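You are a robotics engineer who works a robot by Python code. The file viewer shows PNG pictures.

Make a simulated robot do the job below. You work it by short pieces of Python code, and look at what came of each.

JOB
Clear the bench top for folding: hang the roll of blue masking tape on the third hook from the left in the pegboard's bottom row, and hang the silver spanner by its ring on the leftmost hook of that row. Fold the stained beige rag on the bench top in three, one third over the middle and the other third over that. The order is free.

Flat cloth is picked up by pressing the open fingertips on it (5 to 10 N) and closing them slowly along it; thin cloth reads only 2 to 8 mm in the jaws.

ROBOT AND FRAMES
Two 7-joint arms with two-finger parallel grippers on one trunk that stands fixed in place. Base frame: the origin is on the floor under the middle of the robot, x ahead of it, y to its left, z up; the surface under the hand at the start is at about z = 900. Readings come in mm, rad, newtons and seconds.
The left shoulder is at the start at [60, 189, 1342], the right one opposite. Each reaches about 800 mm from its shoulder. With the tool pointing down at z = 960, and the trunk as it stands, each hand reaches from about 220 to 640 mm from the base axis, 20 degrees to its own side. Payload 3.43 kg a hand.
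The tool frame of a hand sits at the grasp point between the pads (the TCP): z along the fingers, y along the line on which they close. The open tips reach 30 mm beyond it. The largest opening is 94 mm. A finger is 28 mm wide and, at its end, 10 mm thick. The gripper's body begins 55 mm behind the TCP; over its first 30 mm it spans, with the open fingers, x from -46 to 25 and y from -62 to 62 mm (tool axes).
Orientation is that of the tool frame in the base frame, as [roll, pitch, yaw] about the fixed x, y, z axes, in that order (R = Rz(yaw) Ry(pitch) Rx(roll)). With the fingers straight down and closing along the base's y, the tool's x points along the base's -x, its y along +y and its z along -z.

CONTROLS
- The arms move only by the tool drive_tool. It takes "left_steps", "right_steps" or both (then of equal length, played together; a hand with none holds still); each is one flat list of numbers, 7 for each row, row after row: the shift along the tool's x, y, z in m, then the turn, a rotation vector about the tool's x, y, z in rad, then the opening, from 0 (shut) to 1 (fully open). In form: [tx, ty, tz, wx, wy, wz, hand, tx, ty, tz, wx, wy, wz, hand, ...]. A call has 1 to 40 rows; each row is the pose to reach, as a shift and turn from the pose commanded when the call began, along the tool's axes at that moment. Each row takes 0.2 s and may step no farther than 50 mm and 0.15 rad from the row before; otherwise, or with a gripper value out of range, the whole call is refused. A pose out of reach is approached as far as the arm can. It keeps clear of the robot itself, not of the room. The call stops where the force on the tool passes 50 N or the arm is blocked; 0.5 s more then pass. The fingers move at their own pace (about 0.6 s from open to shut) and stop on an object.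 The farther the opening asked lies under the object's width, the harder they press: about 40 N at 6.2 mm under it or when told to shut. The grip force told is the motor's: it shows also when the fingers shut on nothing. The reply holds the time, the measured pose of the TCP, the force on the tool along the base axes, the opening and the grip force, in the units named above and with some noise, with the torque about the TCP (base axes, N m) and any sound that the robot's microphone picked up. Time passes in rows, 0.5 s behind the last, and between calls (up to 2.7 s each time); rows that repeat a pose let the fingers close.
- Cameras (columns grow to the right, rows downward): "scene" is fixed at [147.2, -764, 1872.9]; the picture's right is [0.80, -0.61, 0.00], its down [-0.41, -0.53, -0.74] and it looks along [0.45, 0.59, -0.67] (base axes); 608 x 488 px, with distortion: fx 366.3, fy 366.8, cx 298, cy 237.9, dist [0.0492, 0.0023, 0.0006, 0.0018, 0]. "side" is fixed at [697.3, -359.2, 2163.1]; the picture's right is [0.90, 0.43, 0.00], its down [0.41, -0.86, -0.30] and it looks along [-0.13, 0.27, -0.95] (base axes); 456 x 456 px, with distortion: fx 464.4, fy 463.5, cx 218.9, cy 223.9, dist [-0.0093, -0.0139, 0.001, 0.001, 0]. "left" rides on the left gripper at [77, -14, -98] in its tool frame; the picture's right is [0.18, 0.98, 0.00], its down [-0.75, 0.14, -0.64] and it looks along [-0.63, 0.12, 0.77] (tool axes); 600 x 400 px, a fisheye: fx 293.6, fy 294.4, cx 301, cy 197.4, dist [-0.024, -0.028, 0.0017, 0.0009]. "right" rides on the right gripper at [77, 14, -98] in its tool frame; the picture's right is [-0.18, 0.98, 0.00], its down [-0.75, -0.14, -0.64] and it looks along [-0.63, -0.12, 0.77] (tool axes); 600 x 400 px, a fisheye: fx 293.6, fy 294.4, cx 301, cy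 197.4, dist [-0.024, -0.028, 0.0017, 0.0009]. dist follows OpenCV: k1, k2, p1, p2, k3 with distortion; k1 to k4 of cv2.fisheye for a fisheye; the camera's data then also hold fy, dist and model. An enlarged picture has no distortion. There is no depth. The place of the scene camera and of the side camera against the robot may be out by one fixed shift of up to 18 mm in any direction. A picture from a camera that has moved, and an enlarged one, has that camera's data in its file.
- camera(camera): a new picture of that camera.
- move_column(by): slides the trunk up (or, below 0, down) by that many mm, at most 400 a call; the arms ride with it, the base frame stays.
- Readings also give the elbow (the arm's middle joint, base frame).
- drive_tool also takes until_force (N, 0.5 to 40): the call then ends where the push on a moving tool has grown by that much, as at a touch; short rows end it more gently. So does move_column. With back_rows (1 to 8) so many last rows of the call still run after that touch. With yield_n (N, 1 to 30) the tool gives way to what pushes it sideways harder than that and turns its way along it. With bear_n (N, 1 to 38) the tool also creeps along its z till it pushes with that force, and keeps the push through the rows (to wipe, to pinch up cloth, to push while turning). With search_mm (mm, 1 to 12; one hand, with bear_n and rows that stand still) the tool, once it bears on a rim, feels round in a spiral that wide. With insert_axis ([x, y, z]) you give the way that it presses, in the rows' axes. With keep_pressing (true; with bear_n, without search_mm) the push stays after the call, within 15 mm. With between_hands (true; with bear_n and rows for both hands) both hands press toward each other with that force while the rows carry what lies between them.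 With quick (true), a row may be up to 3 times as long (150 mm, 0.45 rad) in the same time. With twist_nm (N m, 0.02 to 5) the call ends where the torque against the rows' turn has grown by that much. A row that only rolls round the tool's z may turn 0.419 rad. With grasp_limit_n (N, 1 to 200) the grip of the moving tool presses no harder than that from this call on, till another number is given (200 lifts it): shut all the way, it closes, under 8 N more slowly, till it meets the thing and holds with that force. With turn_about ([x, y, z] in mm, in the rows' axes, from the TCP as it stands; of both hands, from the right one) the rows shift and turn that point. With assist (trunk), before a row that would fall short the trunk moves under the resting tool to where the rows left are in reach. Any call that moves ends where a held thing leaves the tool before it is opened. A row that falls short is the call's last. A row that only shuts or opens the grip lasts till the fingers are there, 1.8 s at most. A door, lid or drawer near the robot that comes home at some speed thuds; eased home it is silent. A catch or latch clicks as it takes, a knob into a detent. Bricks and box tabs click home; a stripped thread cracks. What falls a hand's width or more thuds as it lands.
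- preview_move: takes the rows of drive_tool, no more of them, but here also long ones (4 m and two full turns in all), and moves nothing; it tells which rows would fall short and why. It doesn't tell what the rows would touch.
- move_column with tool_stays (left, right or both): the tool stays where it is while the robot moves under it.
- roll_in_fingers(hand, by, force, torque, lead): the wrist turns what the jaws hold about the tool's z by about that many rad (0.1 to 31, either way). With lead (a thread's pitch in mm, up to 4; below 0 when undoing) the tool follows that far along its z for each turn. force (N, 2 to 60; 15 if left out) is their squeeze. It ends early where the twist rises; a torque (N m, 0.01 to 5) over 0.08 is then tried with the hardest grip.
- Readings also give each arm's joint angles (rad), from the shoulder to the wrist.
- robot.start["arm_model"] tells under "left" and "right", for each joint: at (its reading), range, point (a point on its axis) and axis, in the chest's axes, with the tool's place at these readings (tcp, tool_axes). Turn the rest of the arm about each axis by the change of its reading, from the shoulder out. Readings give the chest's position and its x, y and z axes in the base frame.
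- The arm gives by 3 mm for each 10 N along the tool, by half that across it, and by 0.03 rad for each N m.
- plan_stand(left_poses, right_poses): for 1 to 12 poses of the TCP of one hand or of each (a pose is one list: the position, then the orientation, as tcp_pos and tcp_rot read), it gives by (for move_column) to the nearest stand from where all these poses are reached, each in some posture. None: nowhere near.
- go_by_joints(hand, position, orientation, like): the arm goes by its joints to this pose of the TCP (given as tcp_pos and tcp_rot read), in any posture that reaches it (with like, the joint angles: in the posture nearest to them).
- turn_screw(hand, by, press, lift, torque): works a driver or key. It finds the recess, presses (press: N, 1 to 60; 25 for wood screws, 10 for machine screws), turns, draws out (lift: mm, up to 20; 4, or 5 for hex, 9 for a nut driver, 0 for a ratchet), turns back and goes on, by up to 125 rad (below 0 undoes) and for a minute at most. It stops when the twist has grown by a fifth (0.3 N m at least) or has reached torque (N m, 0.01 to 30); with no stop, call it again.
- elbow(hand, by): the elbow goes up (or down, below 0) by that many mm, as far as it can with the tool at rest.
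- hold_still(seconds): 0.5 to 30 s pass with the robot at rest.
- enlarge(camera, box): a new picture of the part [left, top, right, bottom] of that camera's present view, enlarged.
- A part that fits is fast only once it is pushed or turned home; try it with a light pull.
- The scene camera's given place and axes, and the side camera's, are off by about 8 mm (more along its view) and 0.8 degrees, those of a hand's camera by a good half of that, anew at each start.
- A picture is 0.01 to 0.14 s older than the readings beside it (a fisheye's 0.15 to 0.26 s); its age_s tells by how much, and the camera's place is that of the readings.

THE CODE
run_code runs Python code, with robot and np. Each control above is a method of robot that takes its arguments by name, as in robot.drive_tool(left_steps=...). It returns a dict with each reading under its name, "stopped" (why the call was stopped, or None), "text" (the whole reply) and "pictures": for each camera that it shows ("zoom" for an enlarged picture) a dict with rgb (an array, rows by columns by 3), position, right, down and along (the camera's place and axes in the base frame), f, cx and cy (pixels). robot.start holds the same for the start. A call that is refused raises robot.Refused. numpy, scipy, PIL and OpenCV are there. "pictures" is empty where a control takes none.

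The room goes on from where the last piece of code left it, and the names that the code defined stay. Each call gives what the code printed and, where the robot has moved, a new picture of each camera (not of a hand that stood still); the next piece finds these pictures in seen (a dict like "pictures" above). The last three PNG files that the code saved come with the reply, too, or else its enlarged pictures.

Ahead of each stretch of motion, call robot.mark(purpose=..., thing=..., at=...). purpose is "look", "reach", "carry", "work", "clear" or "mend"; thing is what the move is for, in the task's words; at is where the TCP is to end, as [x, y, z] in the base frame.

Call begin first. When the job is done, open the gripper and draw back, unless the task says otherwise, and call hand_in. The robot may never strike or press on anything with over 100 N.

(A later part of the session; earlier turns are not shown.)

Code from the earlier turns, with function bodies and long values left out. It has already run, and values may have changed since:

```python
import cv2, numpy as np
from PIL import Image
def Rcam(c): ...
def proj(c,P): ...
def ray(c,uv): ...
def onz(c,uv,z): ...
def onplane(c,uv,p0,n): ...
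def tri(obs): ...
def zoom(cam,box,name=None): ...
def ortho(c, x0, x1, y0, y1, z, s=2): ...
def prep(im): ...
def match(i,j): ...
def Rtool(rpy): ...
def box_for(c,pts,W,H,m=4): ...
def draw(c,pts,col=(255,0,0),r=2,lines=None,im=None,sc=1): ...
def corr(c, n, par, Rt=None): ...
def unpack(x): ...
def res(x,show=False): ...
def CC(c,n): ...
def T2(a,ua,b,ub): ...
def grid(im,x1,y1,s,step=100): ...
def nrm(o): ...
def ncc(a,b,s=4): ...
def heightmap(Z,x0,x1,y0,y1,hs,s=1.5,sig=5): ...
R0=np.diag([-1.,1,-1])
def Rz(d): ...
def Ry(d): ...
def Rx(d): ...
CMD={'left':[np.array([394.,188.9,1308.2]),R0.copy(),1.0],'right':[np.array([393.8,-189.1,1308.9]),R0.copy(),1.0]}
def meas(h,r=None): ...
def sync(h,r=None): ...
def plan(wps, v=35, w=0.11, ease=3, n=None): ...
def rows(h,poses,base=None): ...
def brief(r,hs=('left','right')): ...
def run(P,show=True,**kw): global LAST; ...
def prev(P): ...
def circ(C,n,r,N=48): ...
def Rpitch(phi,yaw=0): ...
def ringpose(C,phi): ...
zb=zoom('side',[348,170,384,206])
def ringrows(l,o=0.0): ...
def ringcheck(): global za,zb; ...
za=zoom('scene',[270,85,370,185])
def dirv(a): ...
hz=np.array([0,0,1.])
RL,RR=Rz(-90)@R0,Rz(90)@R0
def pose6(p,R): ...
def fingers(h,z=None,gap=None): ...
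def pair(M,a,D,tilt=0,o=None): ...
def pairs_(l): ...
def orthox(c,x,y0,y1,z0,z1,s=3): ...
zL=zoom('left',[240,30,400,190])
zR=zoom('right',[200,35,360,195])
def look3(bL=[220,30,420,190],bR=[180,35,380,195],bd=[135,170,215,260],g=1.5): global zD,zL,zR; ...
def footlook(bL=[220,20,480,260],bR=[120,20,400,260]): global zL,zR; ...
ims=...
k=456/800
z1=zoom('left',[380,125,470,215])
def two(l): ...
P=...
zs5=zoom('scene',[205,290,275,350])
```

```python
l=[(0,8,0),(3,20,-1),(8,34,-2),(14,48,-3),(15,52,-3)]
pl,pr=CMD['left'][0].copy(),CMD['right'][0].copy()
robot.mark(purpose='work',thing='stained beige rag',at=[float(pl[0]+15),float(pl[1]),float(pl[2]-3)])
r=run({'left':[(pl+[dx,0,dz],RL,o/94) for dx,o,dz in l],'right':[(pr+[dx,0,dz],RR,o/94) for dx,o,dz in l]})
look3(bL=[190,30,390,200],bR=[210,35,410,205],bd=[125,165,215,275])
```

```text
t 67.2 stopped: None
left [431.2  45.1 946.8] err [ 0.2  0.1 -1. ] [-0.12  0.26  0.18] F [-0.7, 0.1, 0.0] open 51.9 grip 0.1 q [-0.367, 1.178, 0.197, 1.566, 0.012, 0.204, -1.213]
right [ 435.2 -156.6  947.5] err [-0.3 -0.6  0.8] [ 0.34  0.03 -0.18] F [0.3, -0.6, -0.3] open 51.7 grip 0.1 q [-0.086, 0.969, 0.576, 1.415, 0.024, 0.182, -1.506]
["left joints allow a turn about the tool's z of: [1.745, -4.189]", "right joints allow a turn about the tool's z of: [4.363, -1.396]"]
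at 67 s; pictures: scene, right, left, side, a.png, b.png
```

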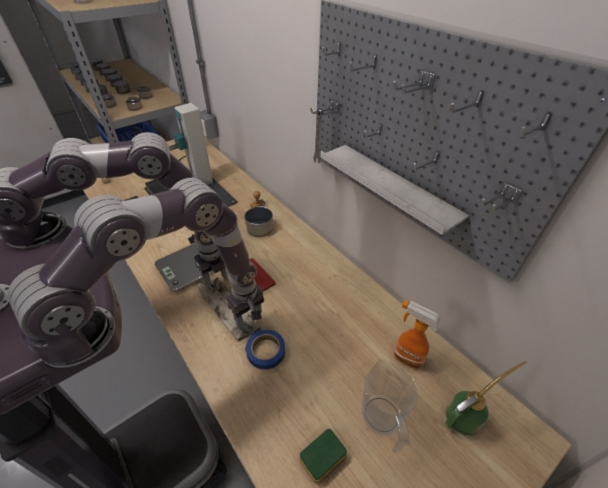

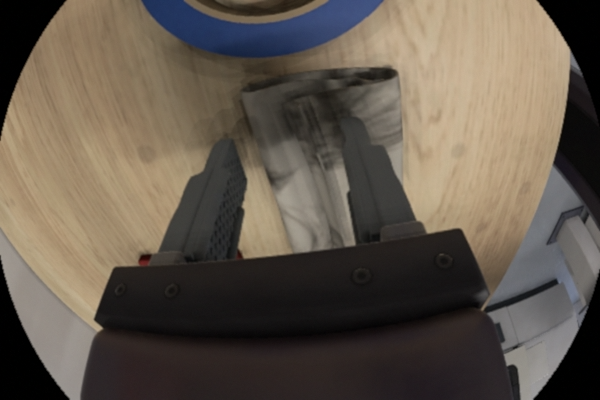

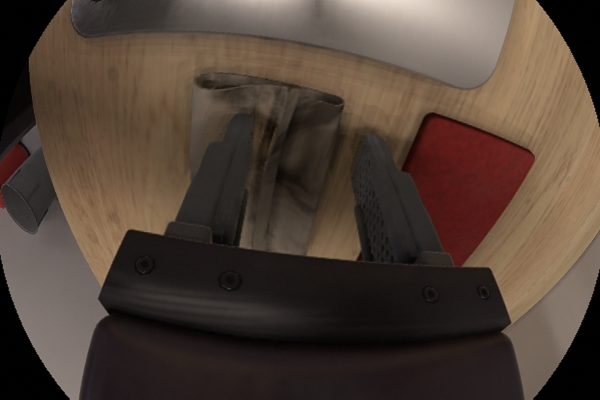

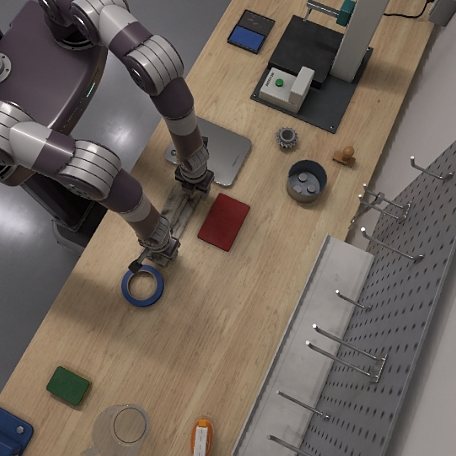

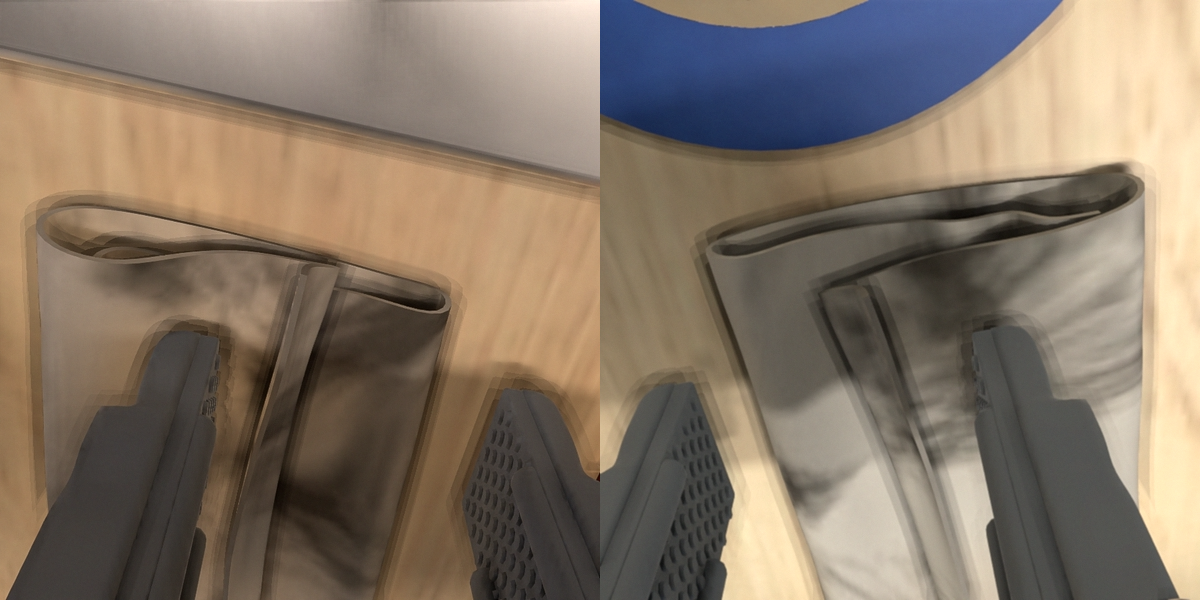

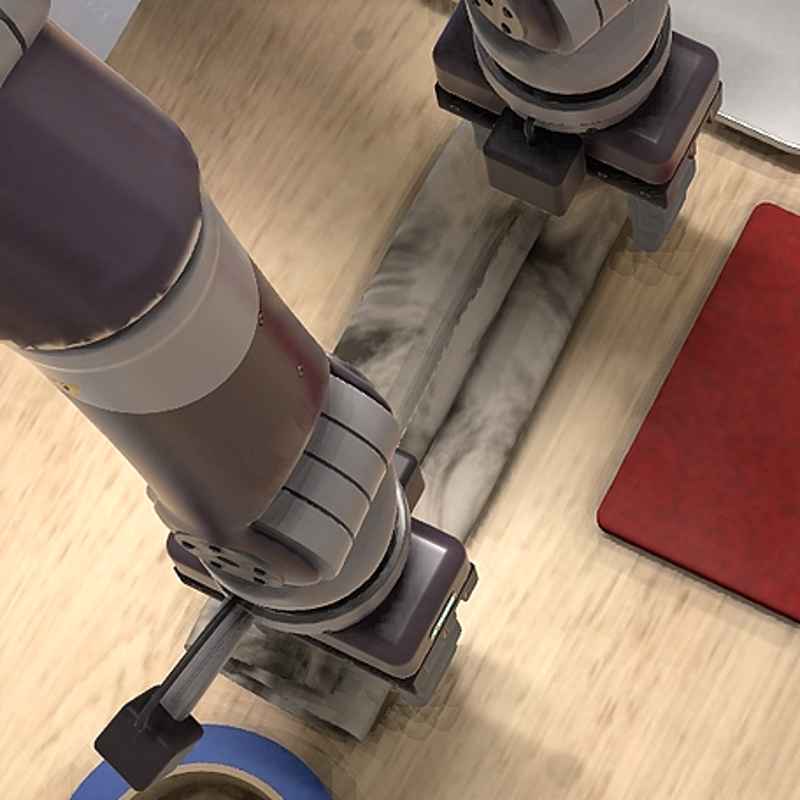

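```python
pl,pr=CMD['left'][0].copy(),CMD['right'][0].copy()
l=[(2,52,-4,-2),(6,48,-6.5,-5),(11,44,-7,-7),(16,38,-6.5,-8),(20,32,-6,-8),(24,26,-5,-8),(26,22,-4.5,-8)]
robot.mark(purpose='work',thing='stained beige rag',at=[float(pl[0]+26),float(pl[1]-8),float(pl[2]-4.5)])
r=run({'left':[(pl+[dx,dy,dz],RL,o/94) for dx,o,dz,dy in l],'right':[(pr+[dx,-dy,dz],RR,o/94) for dx,o,dz,dy in l]})
look3(bL=[140,20,360,220],bR=[240,20,460,220],bd=[125,165,215,275])
```

```text
t 69.2 stopped: None
left [458.1  38.6 941.6] err [ 1.1  1.6 -1.7] [-0.    0.15  0.18] F [-0.7, -0.5, -0.1] open 22.1 grip 0.0 q [-0.363, 1.243, 0.155, 1.454, 0.0, 0.288, -1.206]
right [ 460.6 -147.8  942.2] err [-0.9  0.2  0. ] [ 0.06  0.32 -0.13] F [-0.3, -0.5, -0.1] open 21.3 grip 0.0 q [-0.101, 1.045, 0.515, 1.312, 0.005, 0.272, -1.471]
["left joints allow a turn about the tool's z of: [1.745, -4.189]", "right joints allow a turn about the tool's z of: [4.363, -1.396]"]
at 69 s; pictures: scene, right, left, side, a.png, b.png
```

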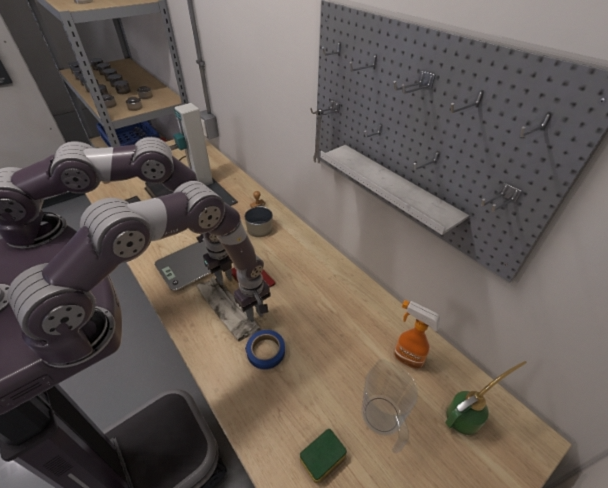

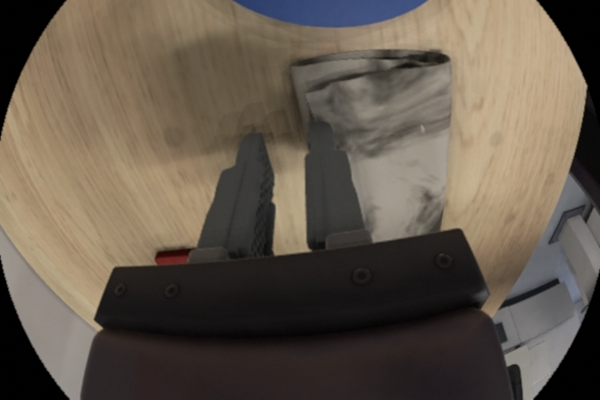

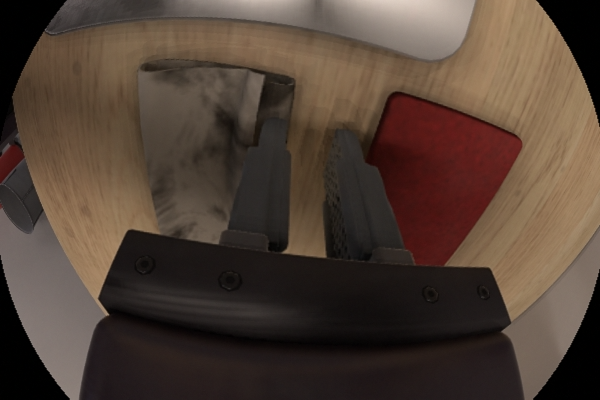

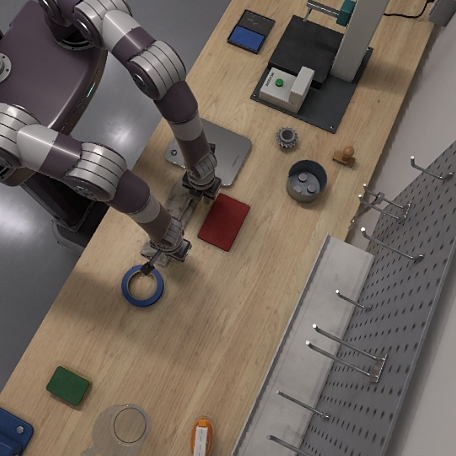

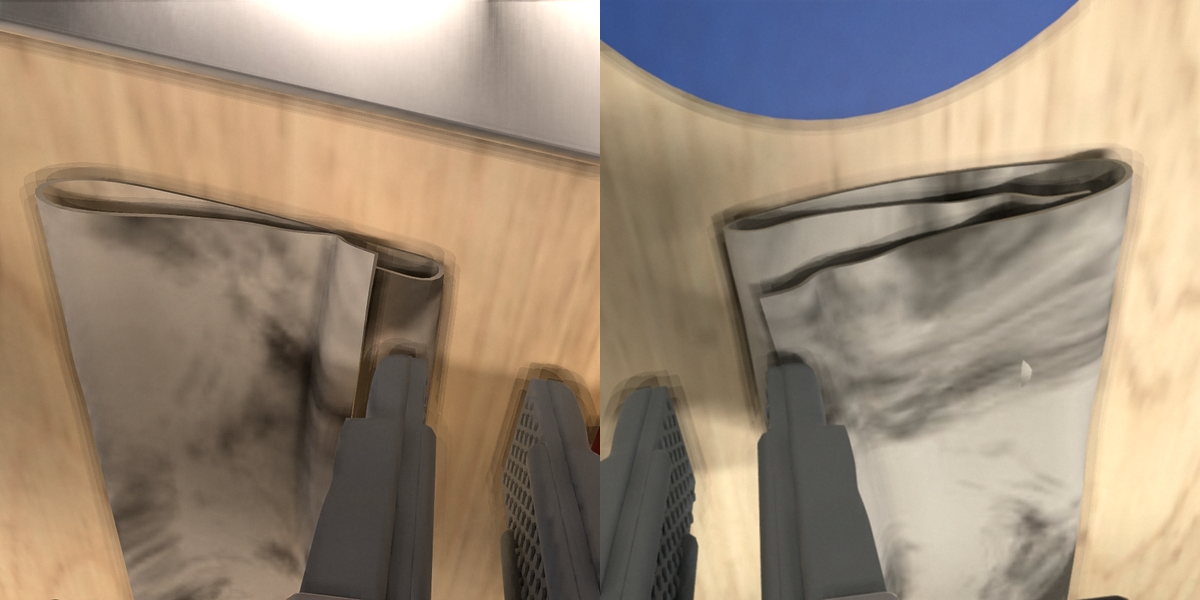

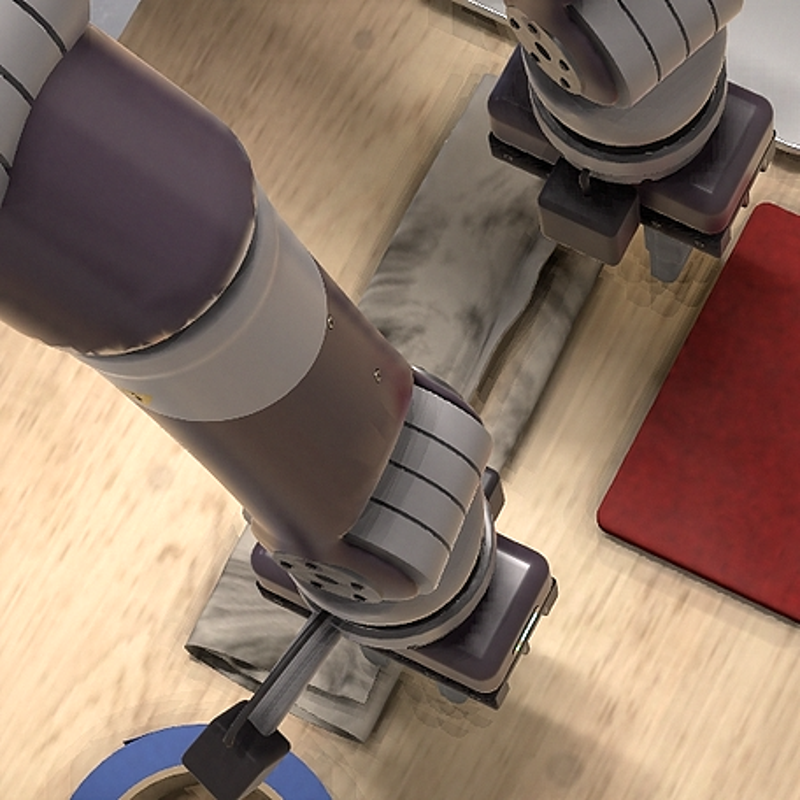

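```python
zs5=zoom('scene',[192,272,262,332]); zd5=zoom('side',[158,195,198,235])
Image.fromarray(np.clip(zs5['rgb']*1.6,0,255).astype(np.uint8)).save('a.png'); Image.fromarray(np.clip(zd5['rgb']*1.6,0,255).astype(np.uint8)).save('b.png')
zs6=zoom('scene',[190,268,275,345]); zd6=zoom('side',[130,165,215,275])
ims=[grid(np.clip(ortho(CC(c,n),350,480,-210,90,910,3)*1.5,0,255).astype(np.uint8),480,90,3,20) for c,n in ((zs6,'scene'),(zd6,'side'))]
Image.fromarray(np.vstack(ims)).save('c.png')
```

```text
at 69 s; pictures: a.png, b.png, c.png
```

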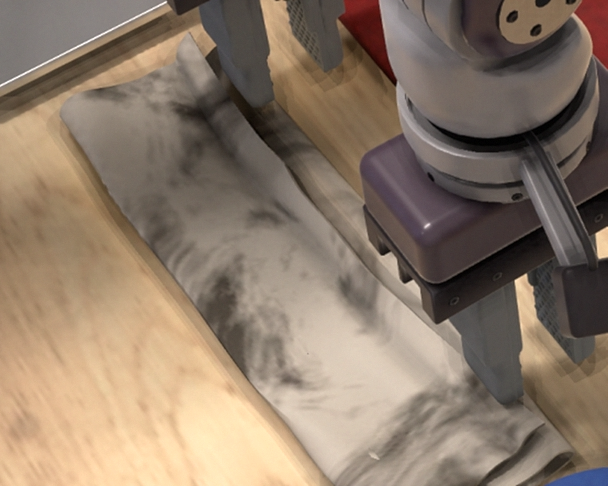

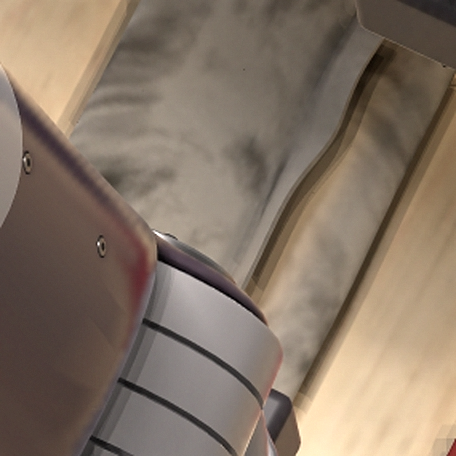

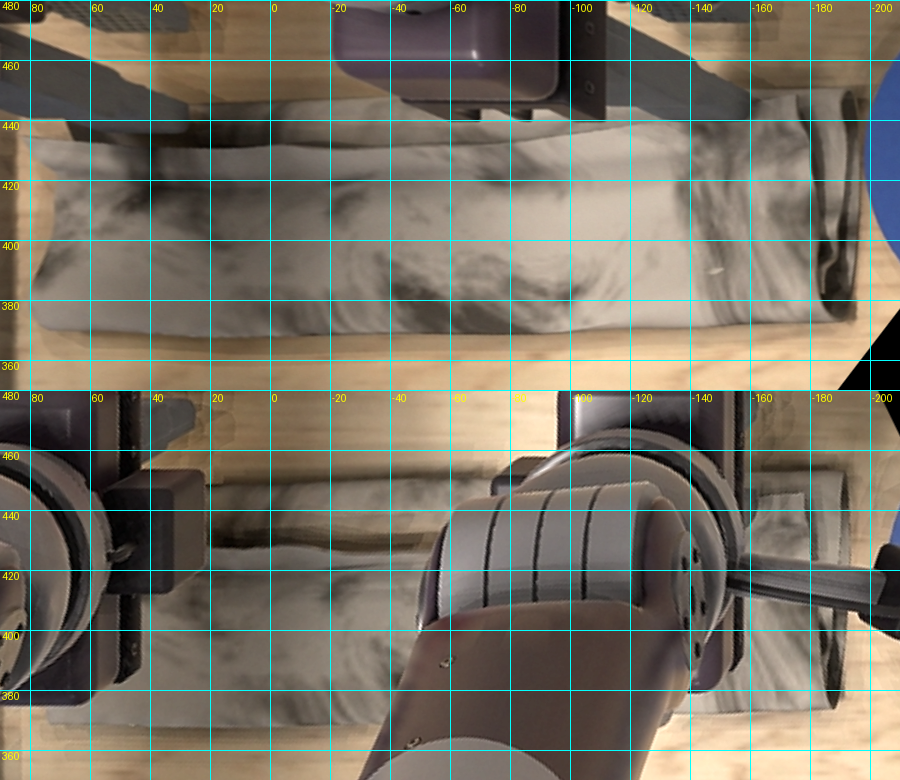

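```python
cs=CC(zs5,'scene'); cl=CC(zL,'left'); cr=CC(zR,'right')
print('top corner L',tri([(cs,(190,32)),(cl,(376,253))]))
print('crease L',tri([(cs,(176,62)),(cl,(338,235))]))
print('fold2 L',tri([(cs,(61,108)),(cl,(38,193))]))
print('fold1 L',onz(cl,[(443,270)],904))
print('top corner R',tri([(cs,(545,423)),(cr,(161,297))]))
print('fold1 R',tri([(cs,(572,455)),(cr,(124,225))]))
print('fold2 R',onz(cr,[(532,168)],906))
Z=[CC(zs6,'scene'),CC(zd6,'side')]
z2=zoom('left',[130,50,330,260]); z3=zoom('right',[280,40,470,260])
for nm,ZZ in (('scene+side',Z),('scene+left',[Z[0],CC(z2,'left')]),('scene+right',[Z[0],CC(z3,'right')])):
    HM,Q=heightmap(ZZ,355,465,-200,85,np.arange(-2,28,1.0),s=2,sig=7)
    print(nm)
    for y in (55,30,0,-30,-60,-100,-140,-170): print(y,(HM[::-1][::10,int((85-y)*2)]+1).astype(int)[2:20],Q[::-1][::10,int((85-y)*2)][3:14].mean().round(2))
```

```text
top corner L (array([432.42,  74.83, 918.05]), array([0.29, 0.29]))
crease L (array([423.4 ,  73.42, 906.49]), array([0.05, 0.05]))
fold2 L (array([370.89,  72.79, 915.28]), array([0.53, 0.53]))
fold1 L [[445.79  69.79 904.  ]]
top corner R (array([ 449.18, -176.54,  910.39]), array([0.83, 0.83]))
fold1 R (array([ 453.59, -189.37,  900.81]), array([1.96, 1.96]))
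fold2 R [[ 373.58 -186.68  906.  ]]
scene+side
55 [12 12 28 12 -1  9  7  6  5  5 -1 -1 -1  8 28 16  7 28] 0.25
30 [11 12 12 11 10 10  9  8  9  9  9 16 20 19 17 16 16 14] 0.71
0 [11 11 11  9  9  8  8  8  7  7  8 17 17 17 17 10 21 17] 0.77
-30 [15 14 12 11  9  8  8  7  7  7 16 17 19 18 18 10  7  6] 0.75
-60 [20 20 19  3  4  4 25 15 19 19  2 14 21 21  5  5  0 19] 0.23
-100 [ 4 12 12  6  6 -1  6 11 15 21 27  7 17 19 19 18 18  6] 0.18
-140 [ 3  6  6 19 19 17 17  9 -1 20 20 20  8 15 15  3  3 28] 0.26
-170 [ 1 10 10 14 14 13 11 10  9  8  9  8  8  9 11 13 20  5] 0.62
scene+left
55 [14 14 14 14 13 12  9  9  8  8  8 14 16 16 16 23 -1 20] 0.65
30 [11 11 11  9  9  9  8  7  7  7  7  7 13 28 28 14  5  5] 0.66
0 [ 3 10 10  9  8  7  7  6  6  6  6 15 11  3 17 15 14  8] 0.57
-30 [10 10 11 10  8  7  7  6  6  6 19 10  8  0 16 15 15 14] 0.61
-60 [26 26 28  2  2 14  1 23  2  5  5 17 11  9 15 18 22  1] 0.25
-100 [-1  0  2  2  2  1  1 14 14 11  1  0  0  5  7  1  8 -1] 0.06
-140 [-1 -1 -1 -1 -1 -1 -1 -1 -1 -1 -1 -1 -1 -1 -1 -1 -1 -1] 0.0
-170 [-1 -1 -1 -1 -1 -1 -1 -1 -1 -1 -1 -1 -1 -1 -1 -1 -1 -1] 0.0
scene+right
55 [-1 -1 -1 -1 -1 -1 -1 -1 -1 -1 -1 -1 -1 -1 -1 -1 -1 -1] 0.0
30 [-1 -1 -1 -1 -1 -1 -1 -1 -1 -1 -1 -1 -1 -1 -1 -1 -1 -1] 0.0
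0 [12 -1 -1 -1  1  8 10  9  4 -1 -1 -1 -1  0  2 -1 -1  2] 0.01
-30 [10  9  8 16 14  9  8  8  5  7  8  9  0 -1  7  5  5 -1] 0.22
-60 [ 6  6  7  1 -1 -1  6  3  3  5  3  2  1 15 24  6  6  5] 0.24
-100 [ 4  4  4  6  5  5  5  4  5  7  3 10 10 23 23 20 26  9] 0.48
-140 [-1  6  6  7  8  7  7  3  2  2  1  2  1  0  0  4  4 15] 0.86
-170 [ 9 17 16 11 10  8  6  5  5  4  4  5  7  6  5 12 13 13] 0.59
at 69 s; pictures: 213_zoom.png, 214_zoom.png
```

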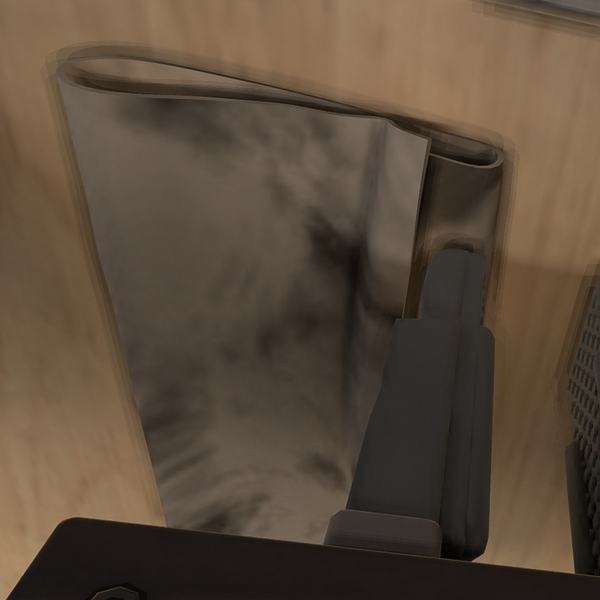

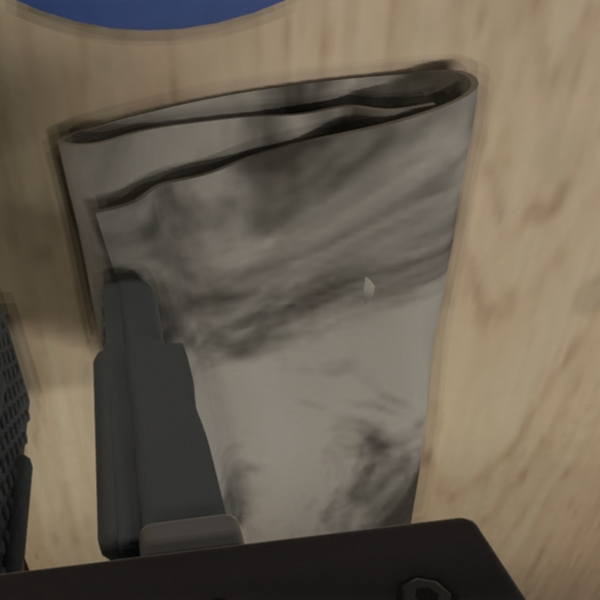

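```python
s3=zoom('scene',[405,142,450,178]); d3=zoom('side',[270,380,340,430]); sh=zoom('scene',[415,190,480,242]); shd=zoom('side',[235,390,325,456])
Image.fromarray(np.clip(s3['rgb']*1.6,0,255).astype(np.uint8)).save('a.png'); Image.fromarray(d3['rgb']).save('b.png'); Image.fromarray(np.clip(sh['rgb']*1.3,0,255).astype(np.uint8)).save('c.png')
```

```text
at 69 s; pictures: a.png, b.png, c.png
```

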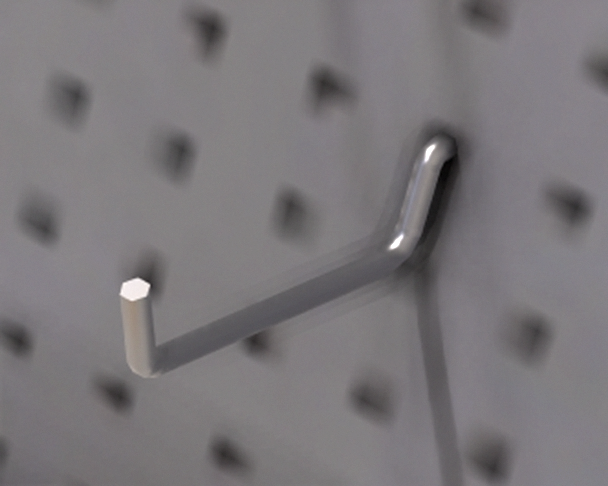

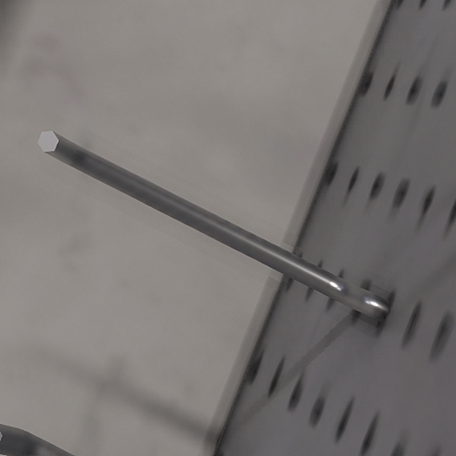

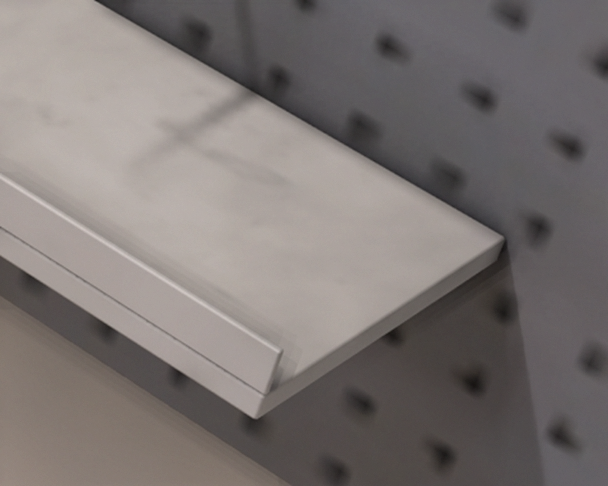

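```python
Tip3,e=T2(s3,(135,290),d3,(48,142)); print(Tip3,e)
cs3=CC(s3,'scene'); cd3=CC(d3,'side'); csh=CC(sh,'scene'); cshd=CC(shd,'side')
print(onplane(cs3,[(135,290),(139,335),(146,364),(170,354),(250,319),(330,284),(385,260)],Tip3,[0,1,0]))
# lines along y: find x,z from one point in each camera
def yline(c1,u1,c2,u2):
    a=ray(c1,u1)[0][[0,2]]; b=ray(c2,u2)[0][[0,2]]; p=np.array(c1['position'])[[0,2]]; q=np.array(c2['position'])[[0,2]]
    t=np.linalg.solve(np.array([a,-b]).T,q-p); return p+a*t[0]
print('shelf back edge',yline(csh,(250,89),cd3,(297,230)), yline(csh,(503,238),cd3,(218,440)))
print('mark',T2(sh,(172,135),d3,(112,378)))
Image.fromarray(shd['rgb']).save('a.png')
bk=yline(csh,(250,89),cd3,(297,230))
Pb=onplane(csh,[(503,238)],[bk[0],0,0],[1,0,0])[0]; print(Pb)
print(onplane(csh,[(503,238),(264,396),(280,350),(258,418)],Pb,[0,1,0]))
```

```text
[ 792.58 -359.89 1438.81] [0.19 0.19]
[[ 792.23 -359.89 1438.97]
 [ 796.67 -359.89 1428.72]
 [ 800.88 -359.89 1421.49]
 [ 807.25 -359.89 1421.  ]
 [ 828.69 -359.89 1419.71]
 [ 850.68 -359.89 1418.39]
 [ 866.12 -359.89 1417.44]]
shelf back edge [ 873.73 1329.52] [ 874.88 1327.8 ]
mark (array([ 844.7 , -403.46, 1327.14]), array([0.38, 0.38]))
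[ 873.73 -480.53 1328.66]
[[ 873.73 -480.53 1328.66]
 [ 777.52 -480.53 1328.47]
 [ 777.19 -480.53 1343.11]
 [ 778.51 -480.53 1320.87]]
at 69 s; pictures: a.png
```

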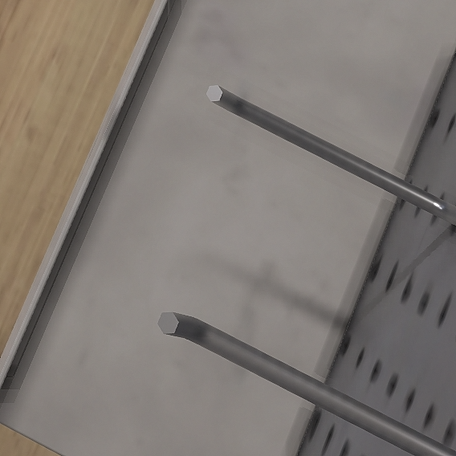

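```python
TC=np.array([423.3,-263.0,0]); yw=55
gT=TC+47*dirv(yw-90); RT=Rz(yw)@R0; print(gT)
pl,pr=CMD['left'][0].copy(),CMD['right'][0].copy()
wp={'right':[(pr+[3,-4,28],RR,26),((464,-225,992),Rz(72)@R0,40),(gT+[0,3,975],RT,46),(gT+[0,0,934],RT,46)],
    'left':[(pl+[3,2,28],RL,24),((452,75,1020),Rz(-72)@R0,45),((435,115,1065),Rz(-48)@R0,66),((425,135,1085),Rz(-35)@R0,76)]}
P=plan(wp,v=22,w=0.1,ease=2.5); prev(P)
robot.mark(purpose='reach',thing='roll of blue masking tape',at=[float(gT[0]),float(gT[1]),934.])
r=run(P)
zs6=zoom('scene',[190,268,275,345]); zd6=zoom('side',[130,165,215,275])
ims=[grid(np.clip(ortho(CC(c,n),350,480,-210,90,910,3)*1.3,0,255).astype(np.uint8),480,90,3,20) for c,n in ((zs6,'scene'),(zd6,'side'))]
Image.fromarray(np.vstack(ims)).save('c.png')
zR=zoom('right',[190,20,470,260]); c=CC(zR,'right'); im=draw(c,circ(TC+924.5*hz,hz,56),r=1); im=draw(c,circ(TC+924.5*hz,hz,38),r=1,im=im); im.save('a.png')
```

```text
[ 461.8  -289.96    0.  ]
15 rows: every row is in reach
t 72.8 stopped: None
right [ 460.2 -291.6  933.7] err [-1.6  -1.64 -0.3 ] [ 0.12 -0.13 -0.08] F [-0.3, -0.1, 0.2] open 45.7 grip 0.0 q [0.251, 1.091, 0.499, 1.253, 0.005, 0.293, -1.218]
left [ 425.6  135.1 1085. ] err [0.6 0.1 0. ] [0.19 0.01 0.07] F [-0.3, 0.3, -0.2] open 76.0 grip 0.0 q [-0.145, 0.723, 0.211, 1.904, -0.007, 0.302, -0.457]
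["left joints allow a turn about the tool's z of: [2.443, -3.491]", "right joints allow a turn about the tool's z of: [4.189, -1.745]"]
at 73 s; pictures: scene, right, left, side, c.png, a.png
```

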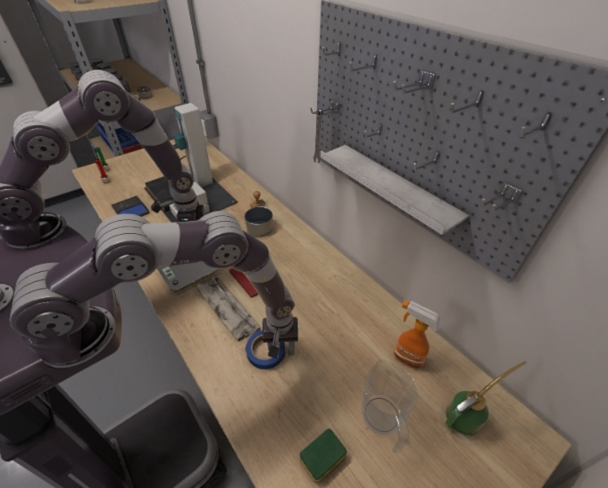

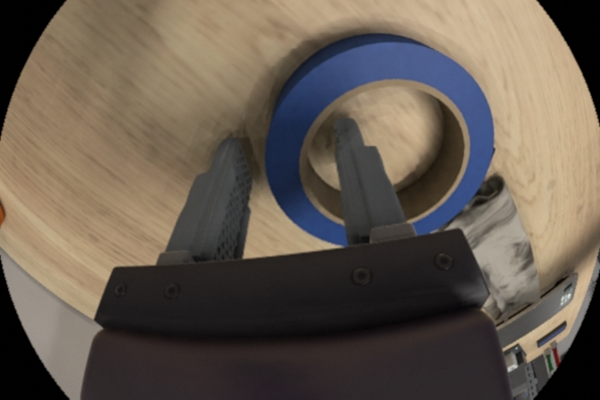

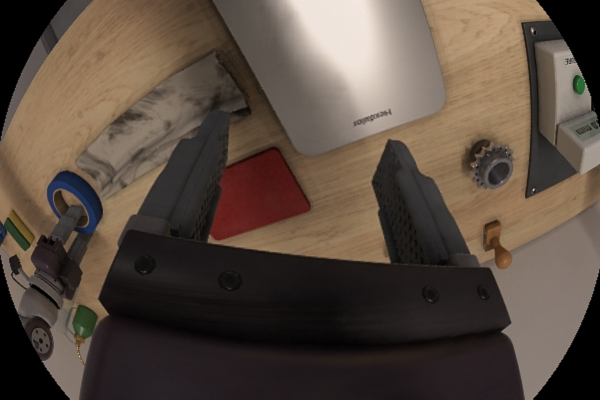

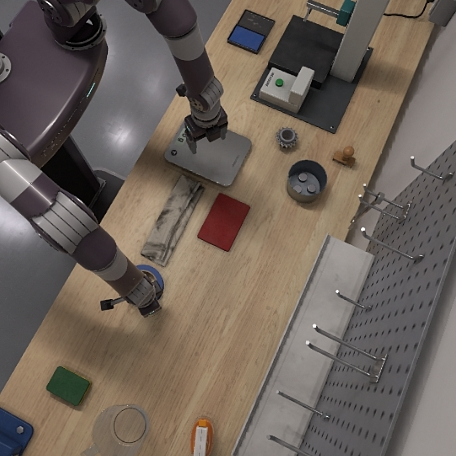

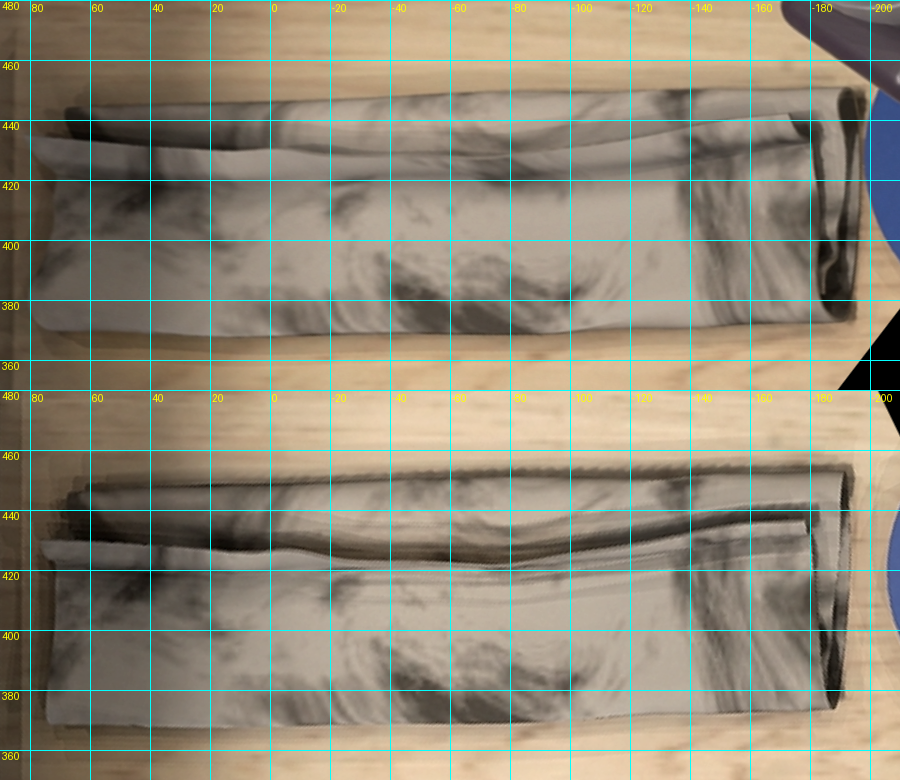

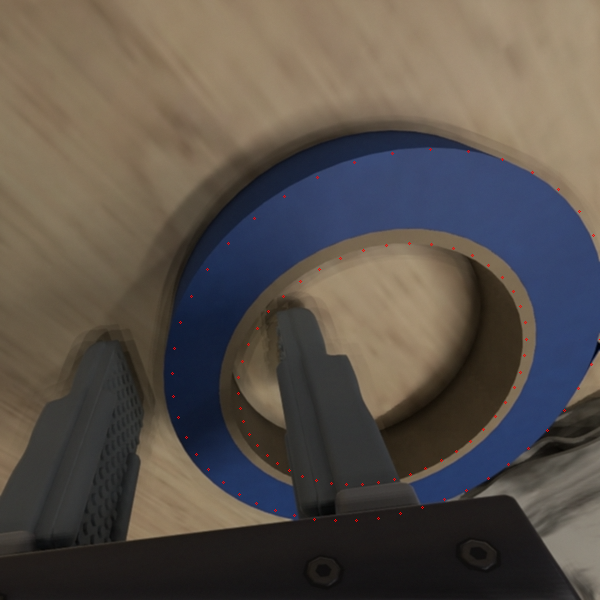

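```python
p0,R,o=CMD['right']; p1=p0+[0.8,1.2,0]
r=run({'right':[(p1,R,30/94),(p1,R,20/94),(p1,R,0.0),(p1,R,0.0)]})
p,Rm=meas('right'); TT=Rm.T@(TC+912.3*hz-p); print('tape centre in tool',TT)
TT=np.array([0,46.3,21.4])
def tapepose(C,phi=0): R=Rpitch(phi); return np.array(C,float)-R@TT,R
pPre,RPre=tapepose([755,-360,1413],2); pIn,_=tapepose([816,-360,1413],2); pDn,_=tapepose([816,-360,1385],2)
P=plan({'right':[(p1+[3,-3,45],R,None),((520,-335,1120),Rpitch(62,22),None),((630,-385,1320),Rpitch(22,4),None),(pPre+[-28,0,-8],Rpitch(5),None),(pPre,RPre,None)]},v=34,w=0.11,ease=3.5)
prev({'right':P['right']+[(pIn,RPre,0.),(pDn,RPre,0.)]})
for p,R,o in P['right']: print(p,p+R@TT)
```

```text
t 73.9 stopped: None
right [ 462.4 -290.1  933.6] err [-0.2  -1.34 -0.4 ] [ 0.19 -0.02 -0.08] F [-0.7, -0.2, -0.5] open 19.3 grip 39.9 q [0.248, 1.094, 0.497, 1.25, 0.005, 0.298, -1.213]
["right joints allow a turn about the tool's z of: [4.189, -1.745]"]
tape centre in tool [ 0.36 47.54 21.37]
26 rows: every row is in reach
[ 462.79 -288.97  938.73] [ 424.86 -262.42  917.33]
[ 463.49 -289.71  952.92] [ 425.56 -263.16  931.52]
[ 465.32 -291.49  976.49] [ 427.4  -264.94  955.09]
[ 470.83 -296.64 1008.77] [ 434.37 -268.27  987.15]
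[ 477.79 -302.85 1031.6 ] [ 444.95 -270.56 1009.66]
[ 484.18 -308.32 1047.24] [ 455.31 -272.45 1025.29]
[ 490.65 -313.65 1060.84] [ 466.02 -274.58 1039.19]
[ 497.46 -319.04 1074.19] [ 477.32 -277.19 1053.1 ]
[ 504.95 -324.68 1088.66] [ 489.46 -280.52 1068.36]
[ 513.72 -330.87 1106.31] [ 502.96 -284.93 1086.94]
[ 525.05 -338.11 1131.3 ] [ 518.89 -291.02 1112.71]
[ 537.8  -345.32 1158.61] [ 535.9  -297.51 1140.94]
[ 551.32 -352.27 1186.03] [ 553.37 -304.04 1169.55]
[ 565.62 -359.07 1213.59] [ 571.34 -310.66 1198.56]
[ 580.85 -365.83 1241.36] [ 589.92 -317.44 1228.03]
[ 597.14 -372.61 1269.36] [ 609.23 -324.41 1257.88]
[ 614.37 -379.31 1296.93] [ 629.06 -331.42 1287.35]
[ 632.67 -385.97 1323.81] [ 649.51 -338.45 1316.04]
[ 650.84 -393.33 1350.6 ] [ 669.5  -346.25 1344.54]
[ 670.26 -400.54 1376.51] [ 690.42 -353.89 1372.19]
[ 693.97 -405.66 1399.02] [ 715.13 -359.32 1396.46]
[ 715.18 -406.3  1409.34] [ 736.53 -360.   1407.92]
[ 728.96 -406.3  1412.85] [ 750.34 -360.   1411.95]
[ 733.61 -406.3  1413.75] [ 755. -360. 1413.]
at 74 s; pictures: scene, right, side
```

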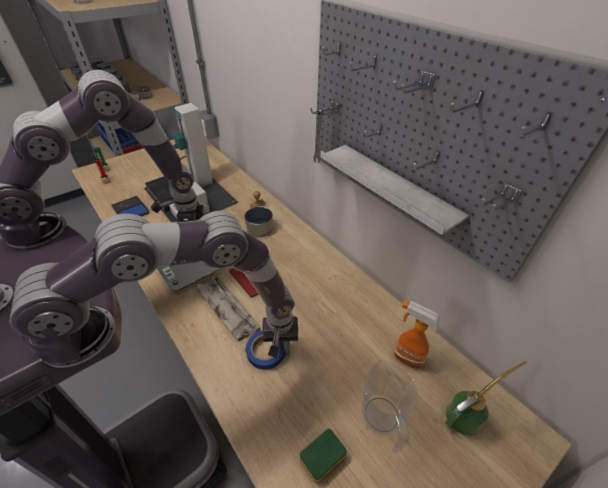

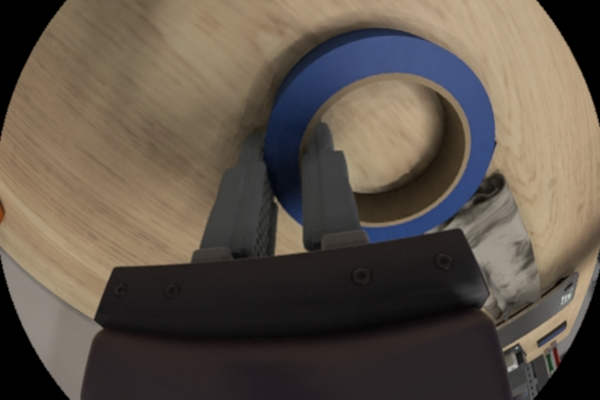

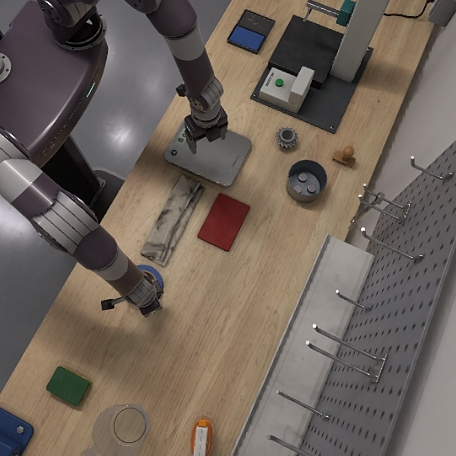

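```python
robot.mark(purpose='carry',thing='roll of blue masking tape',at=[float(x) for x in pDn])
r=run(P)
def tapelook():
    global za,zb,zR
    p,R=meas('right'); C=p+R@TT; n=R[:,2]; print('tape centre',C)
    za=zoom('scene',[370,125,470,215]); zb=zoom('side',[225,356,335,456]); zR=zoom('right',[230,10,520,260]); out=[]
    for z,nm in((za,'scene'),(zb,'side'),(zR,'right')):
        c=CC(z,nm); c['rgb']=np.clip(c['rgb']*1.4,0,255).astype(np.uint8)
        im=draw(c,circ(C-12*n,n,56),r=0.7); im=draw(c,circ(C-12*n,n,38),r=0.7,im=im); im=draw(c,[Tip3],col=(0,255,0),im=im); out.append(im)
    for k,im in zip('abc',out): im.save(k+'.png')
tapelook()
```

```text
t 79.9 stopped: None
right [ 733.1 -405.  1416.9] err [-0.51  1.3   3.15] [0.05 0.34 0.17] F [0.2, -0.2, -1.3] open 19.3 grip 39.7 q [0.436, 0.562, 0.819, 0.553, 2.168, 0.536, -2.257]
["right joints allow a turn about the tool's z of: [5.411, -1.047]"]
tape centre [ 754.34 -358.64 1416.06]
at 80 s; pictures: scene, right, side, a.png, b.png, c.png
```

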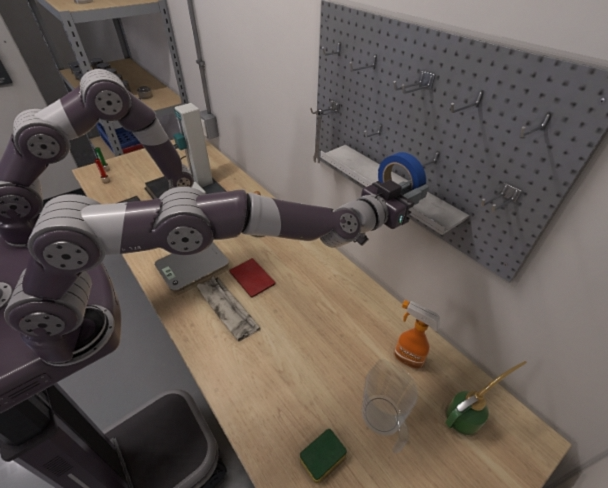

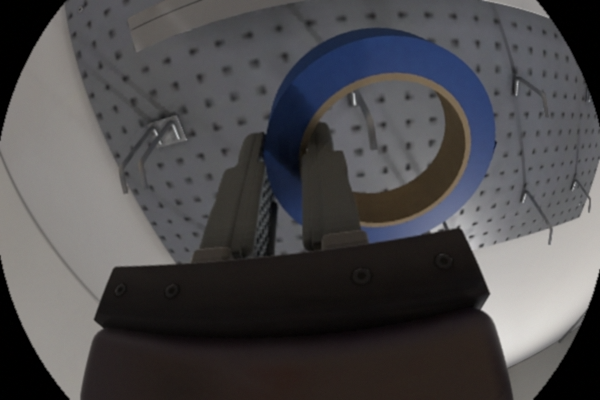

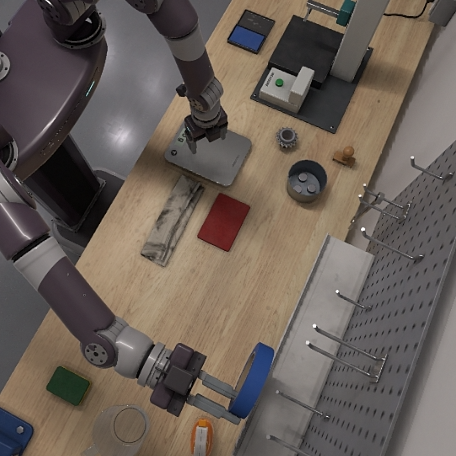

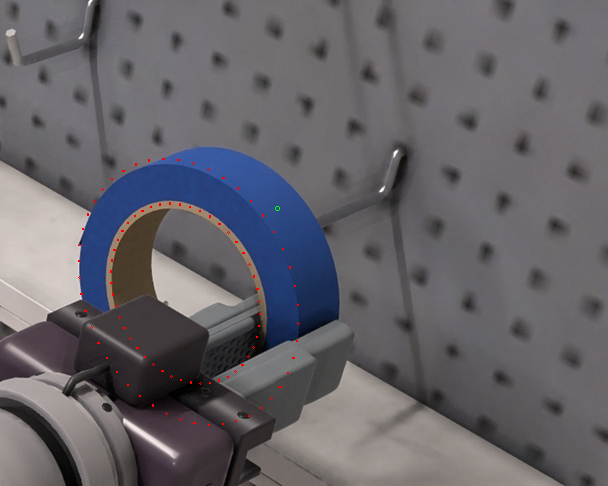

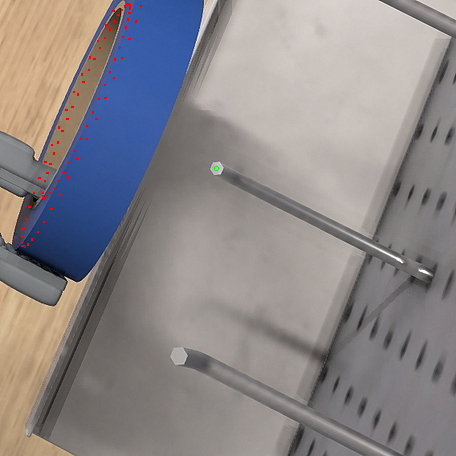

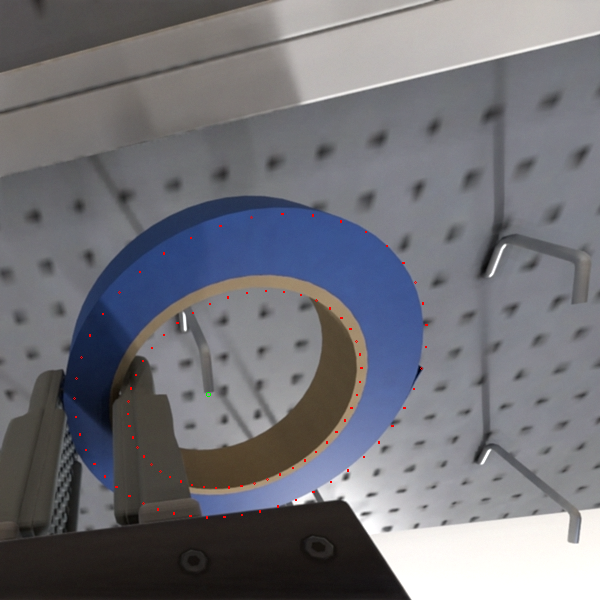

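```python
def tp(x,z,phi=3): p,R=tapepose([x,-360.8,z],phi); return (p,R,None)
P=plan({'right':[tp(790,1412),tp(813,1409),tp(815.5,1394)]},v=14,ease=2)
r=run(P)
P={'right':[tp(815.5,z)[:2]+(0.0,) for z in (1391,1388.5,1386.5,1385,1383.5,1382,1380.5)]}
r=run(P,until_force=2.0)
tapelook()
```

```text
t 81.7 stopped: None
right [ 795.6 -408.9 1397.1] err [ 1.47 -1.8   1.98] [-0.13  0.14  0.06] F [-0.1, -0.1, -1.0] open 19.3 grip 39.6 q [0.394, 1.031, 0.354, 0.41, 1.946, 0.426, -2.004]
["right joints allow a turn about the tool's z of: [5.236, -1.396]"]
t 83.6 stopped: stopped in row 7 (right hand): the force on the tool changed by as much as was asked; the commanded pose now lies on the row's line, as far along as the tool got
right [ 795.1 -409.  1383.9] err [ 0.97 -1.9   2.28] [-0.05  0.2   0.  ] F [0.0, -0.4, -1.1] open 19.3 grip 39.4 q [0.394, 1.035, 0.393, 0.38, 1.972, 0.431, -2.032]
["right joints allow a turn about the tool's z of: [5.236, -1.222]", "stopped in row 7 (right hand): the force on the tool changed by as much as was asked; the commanded pose now lies on the row's line, as far along as the tool got"]
tape centre [ 816.47 -362.7  1382.67]
at 84 s; pictures: scene, right, side, a.png, b.png, c.png
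```

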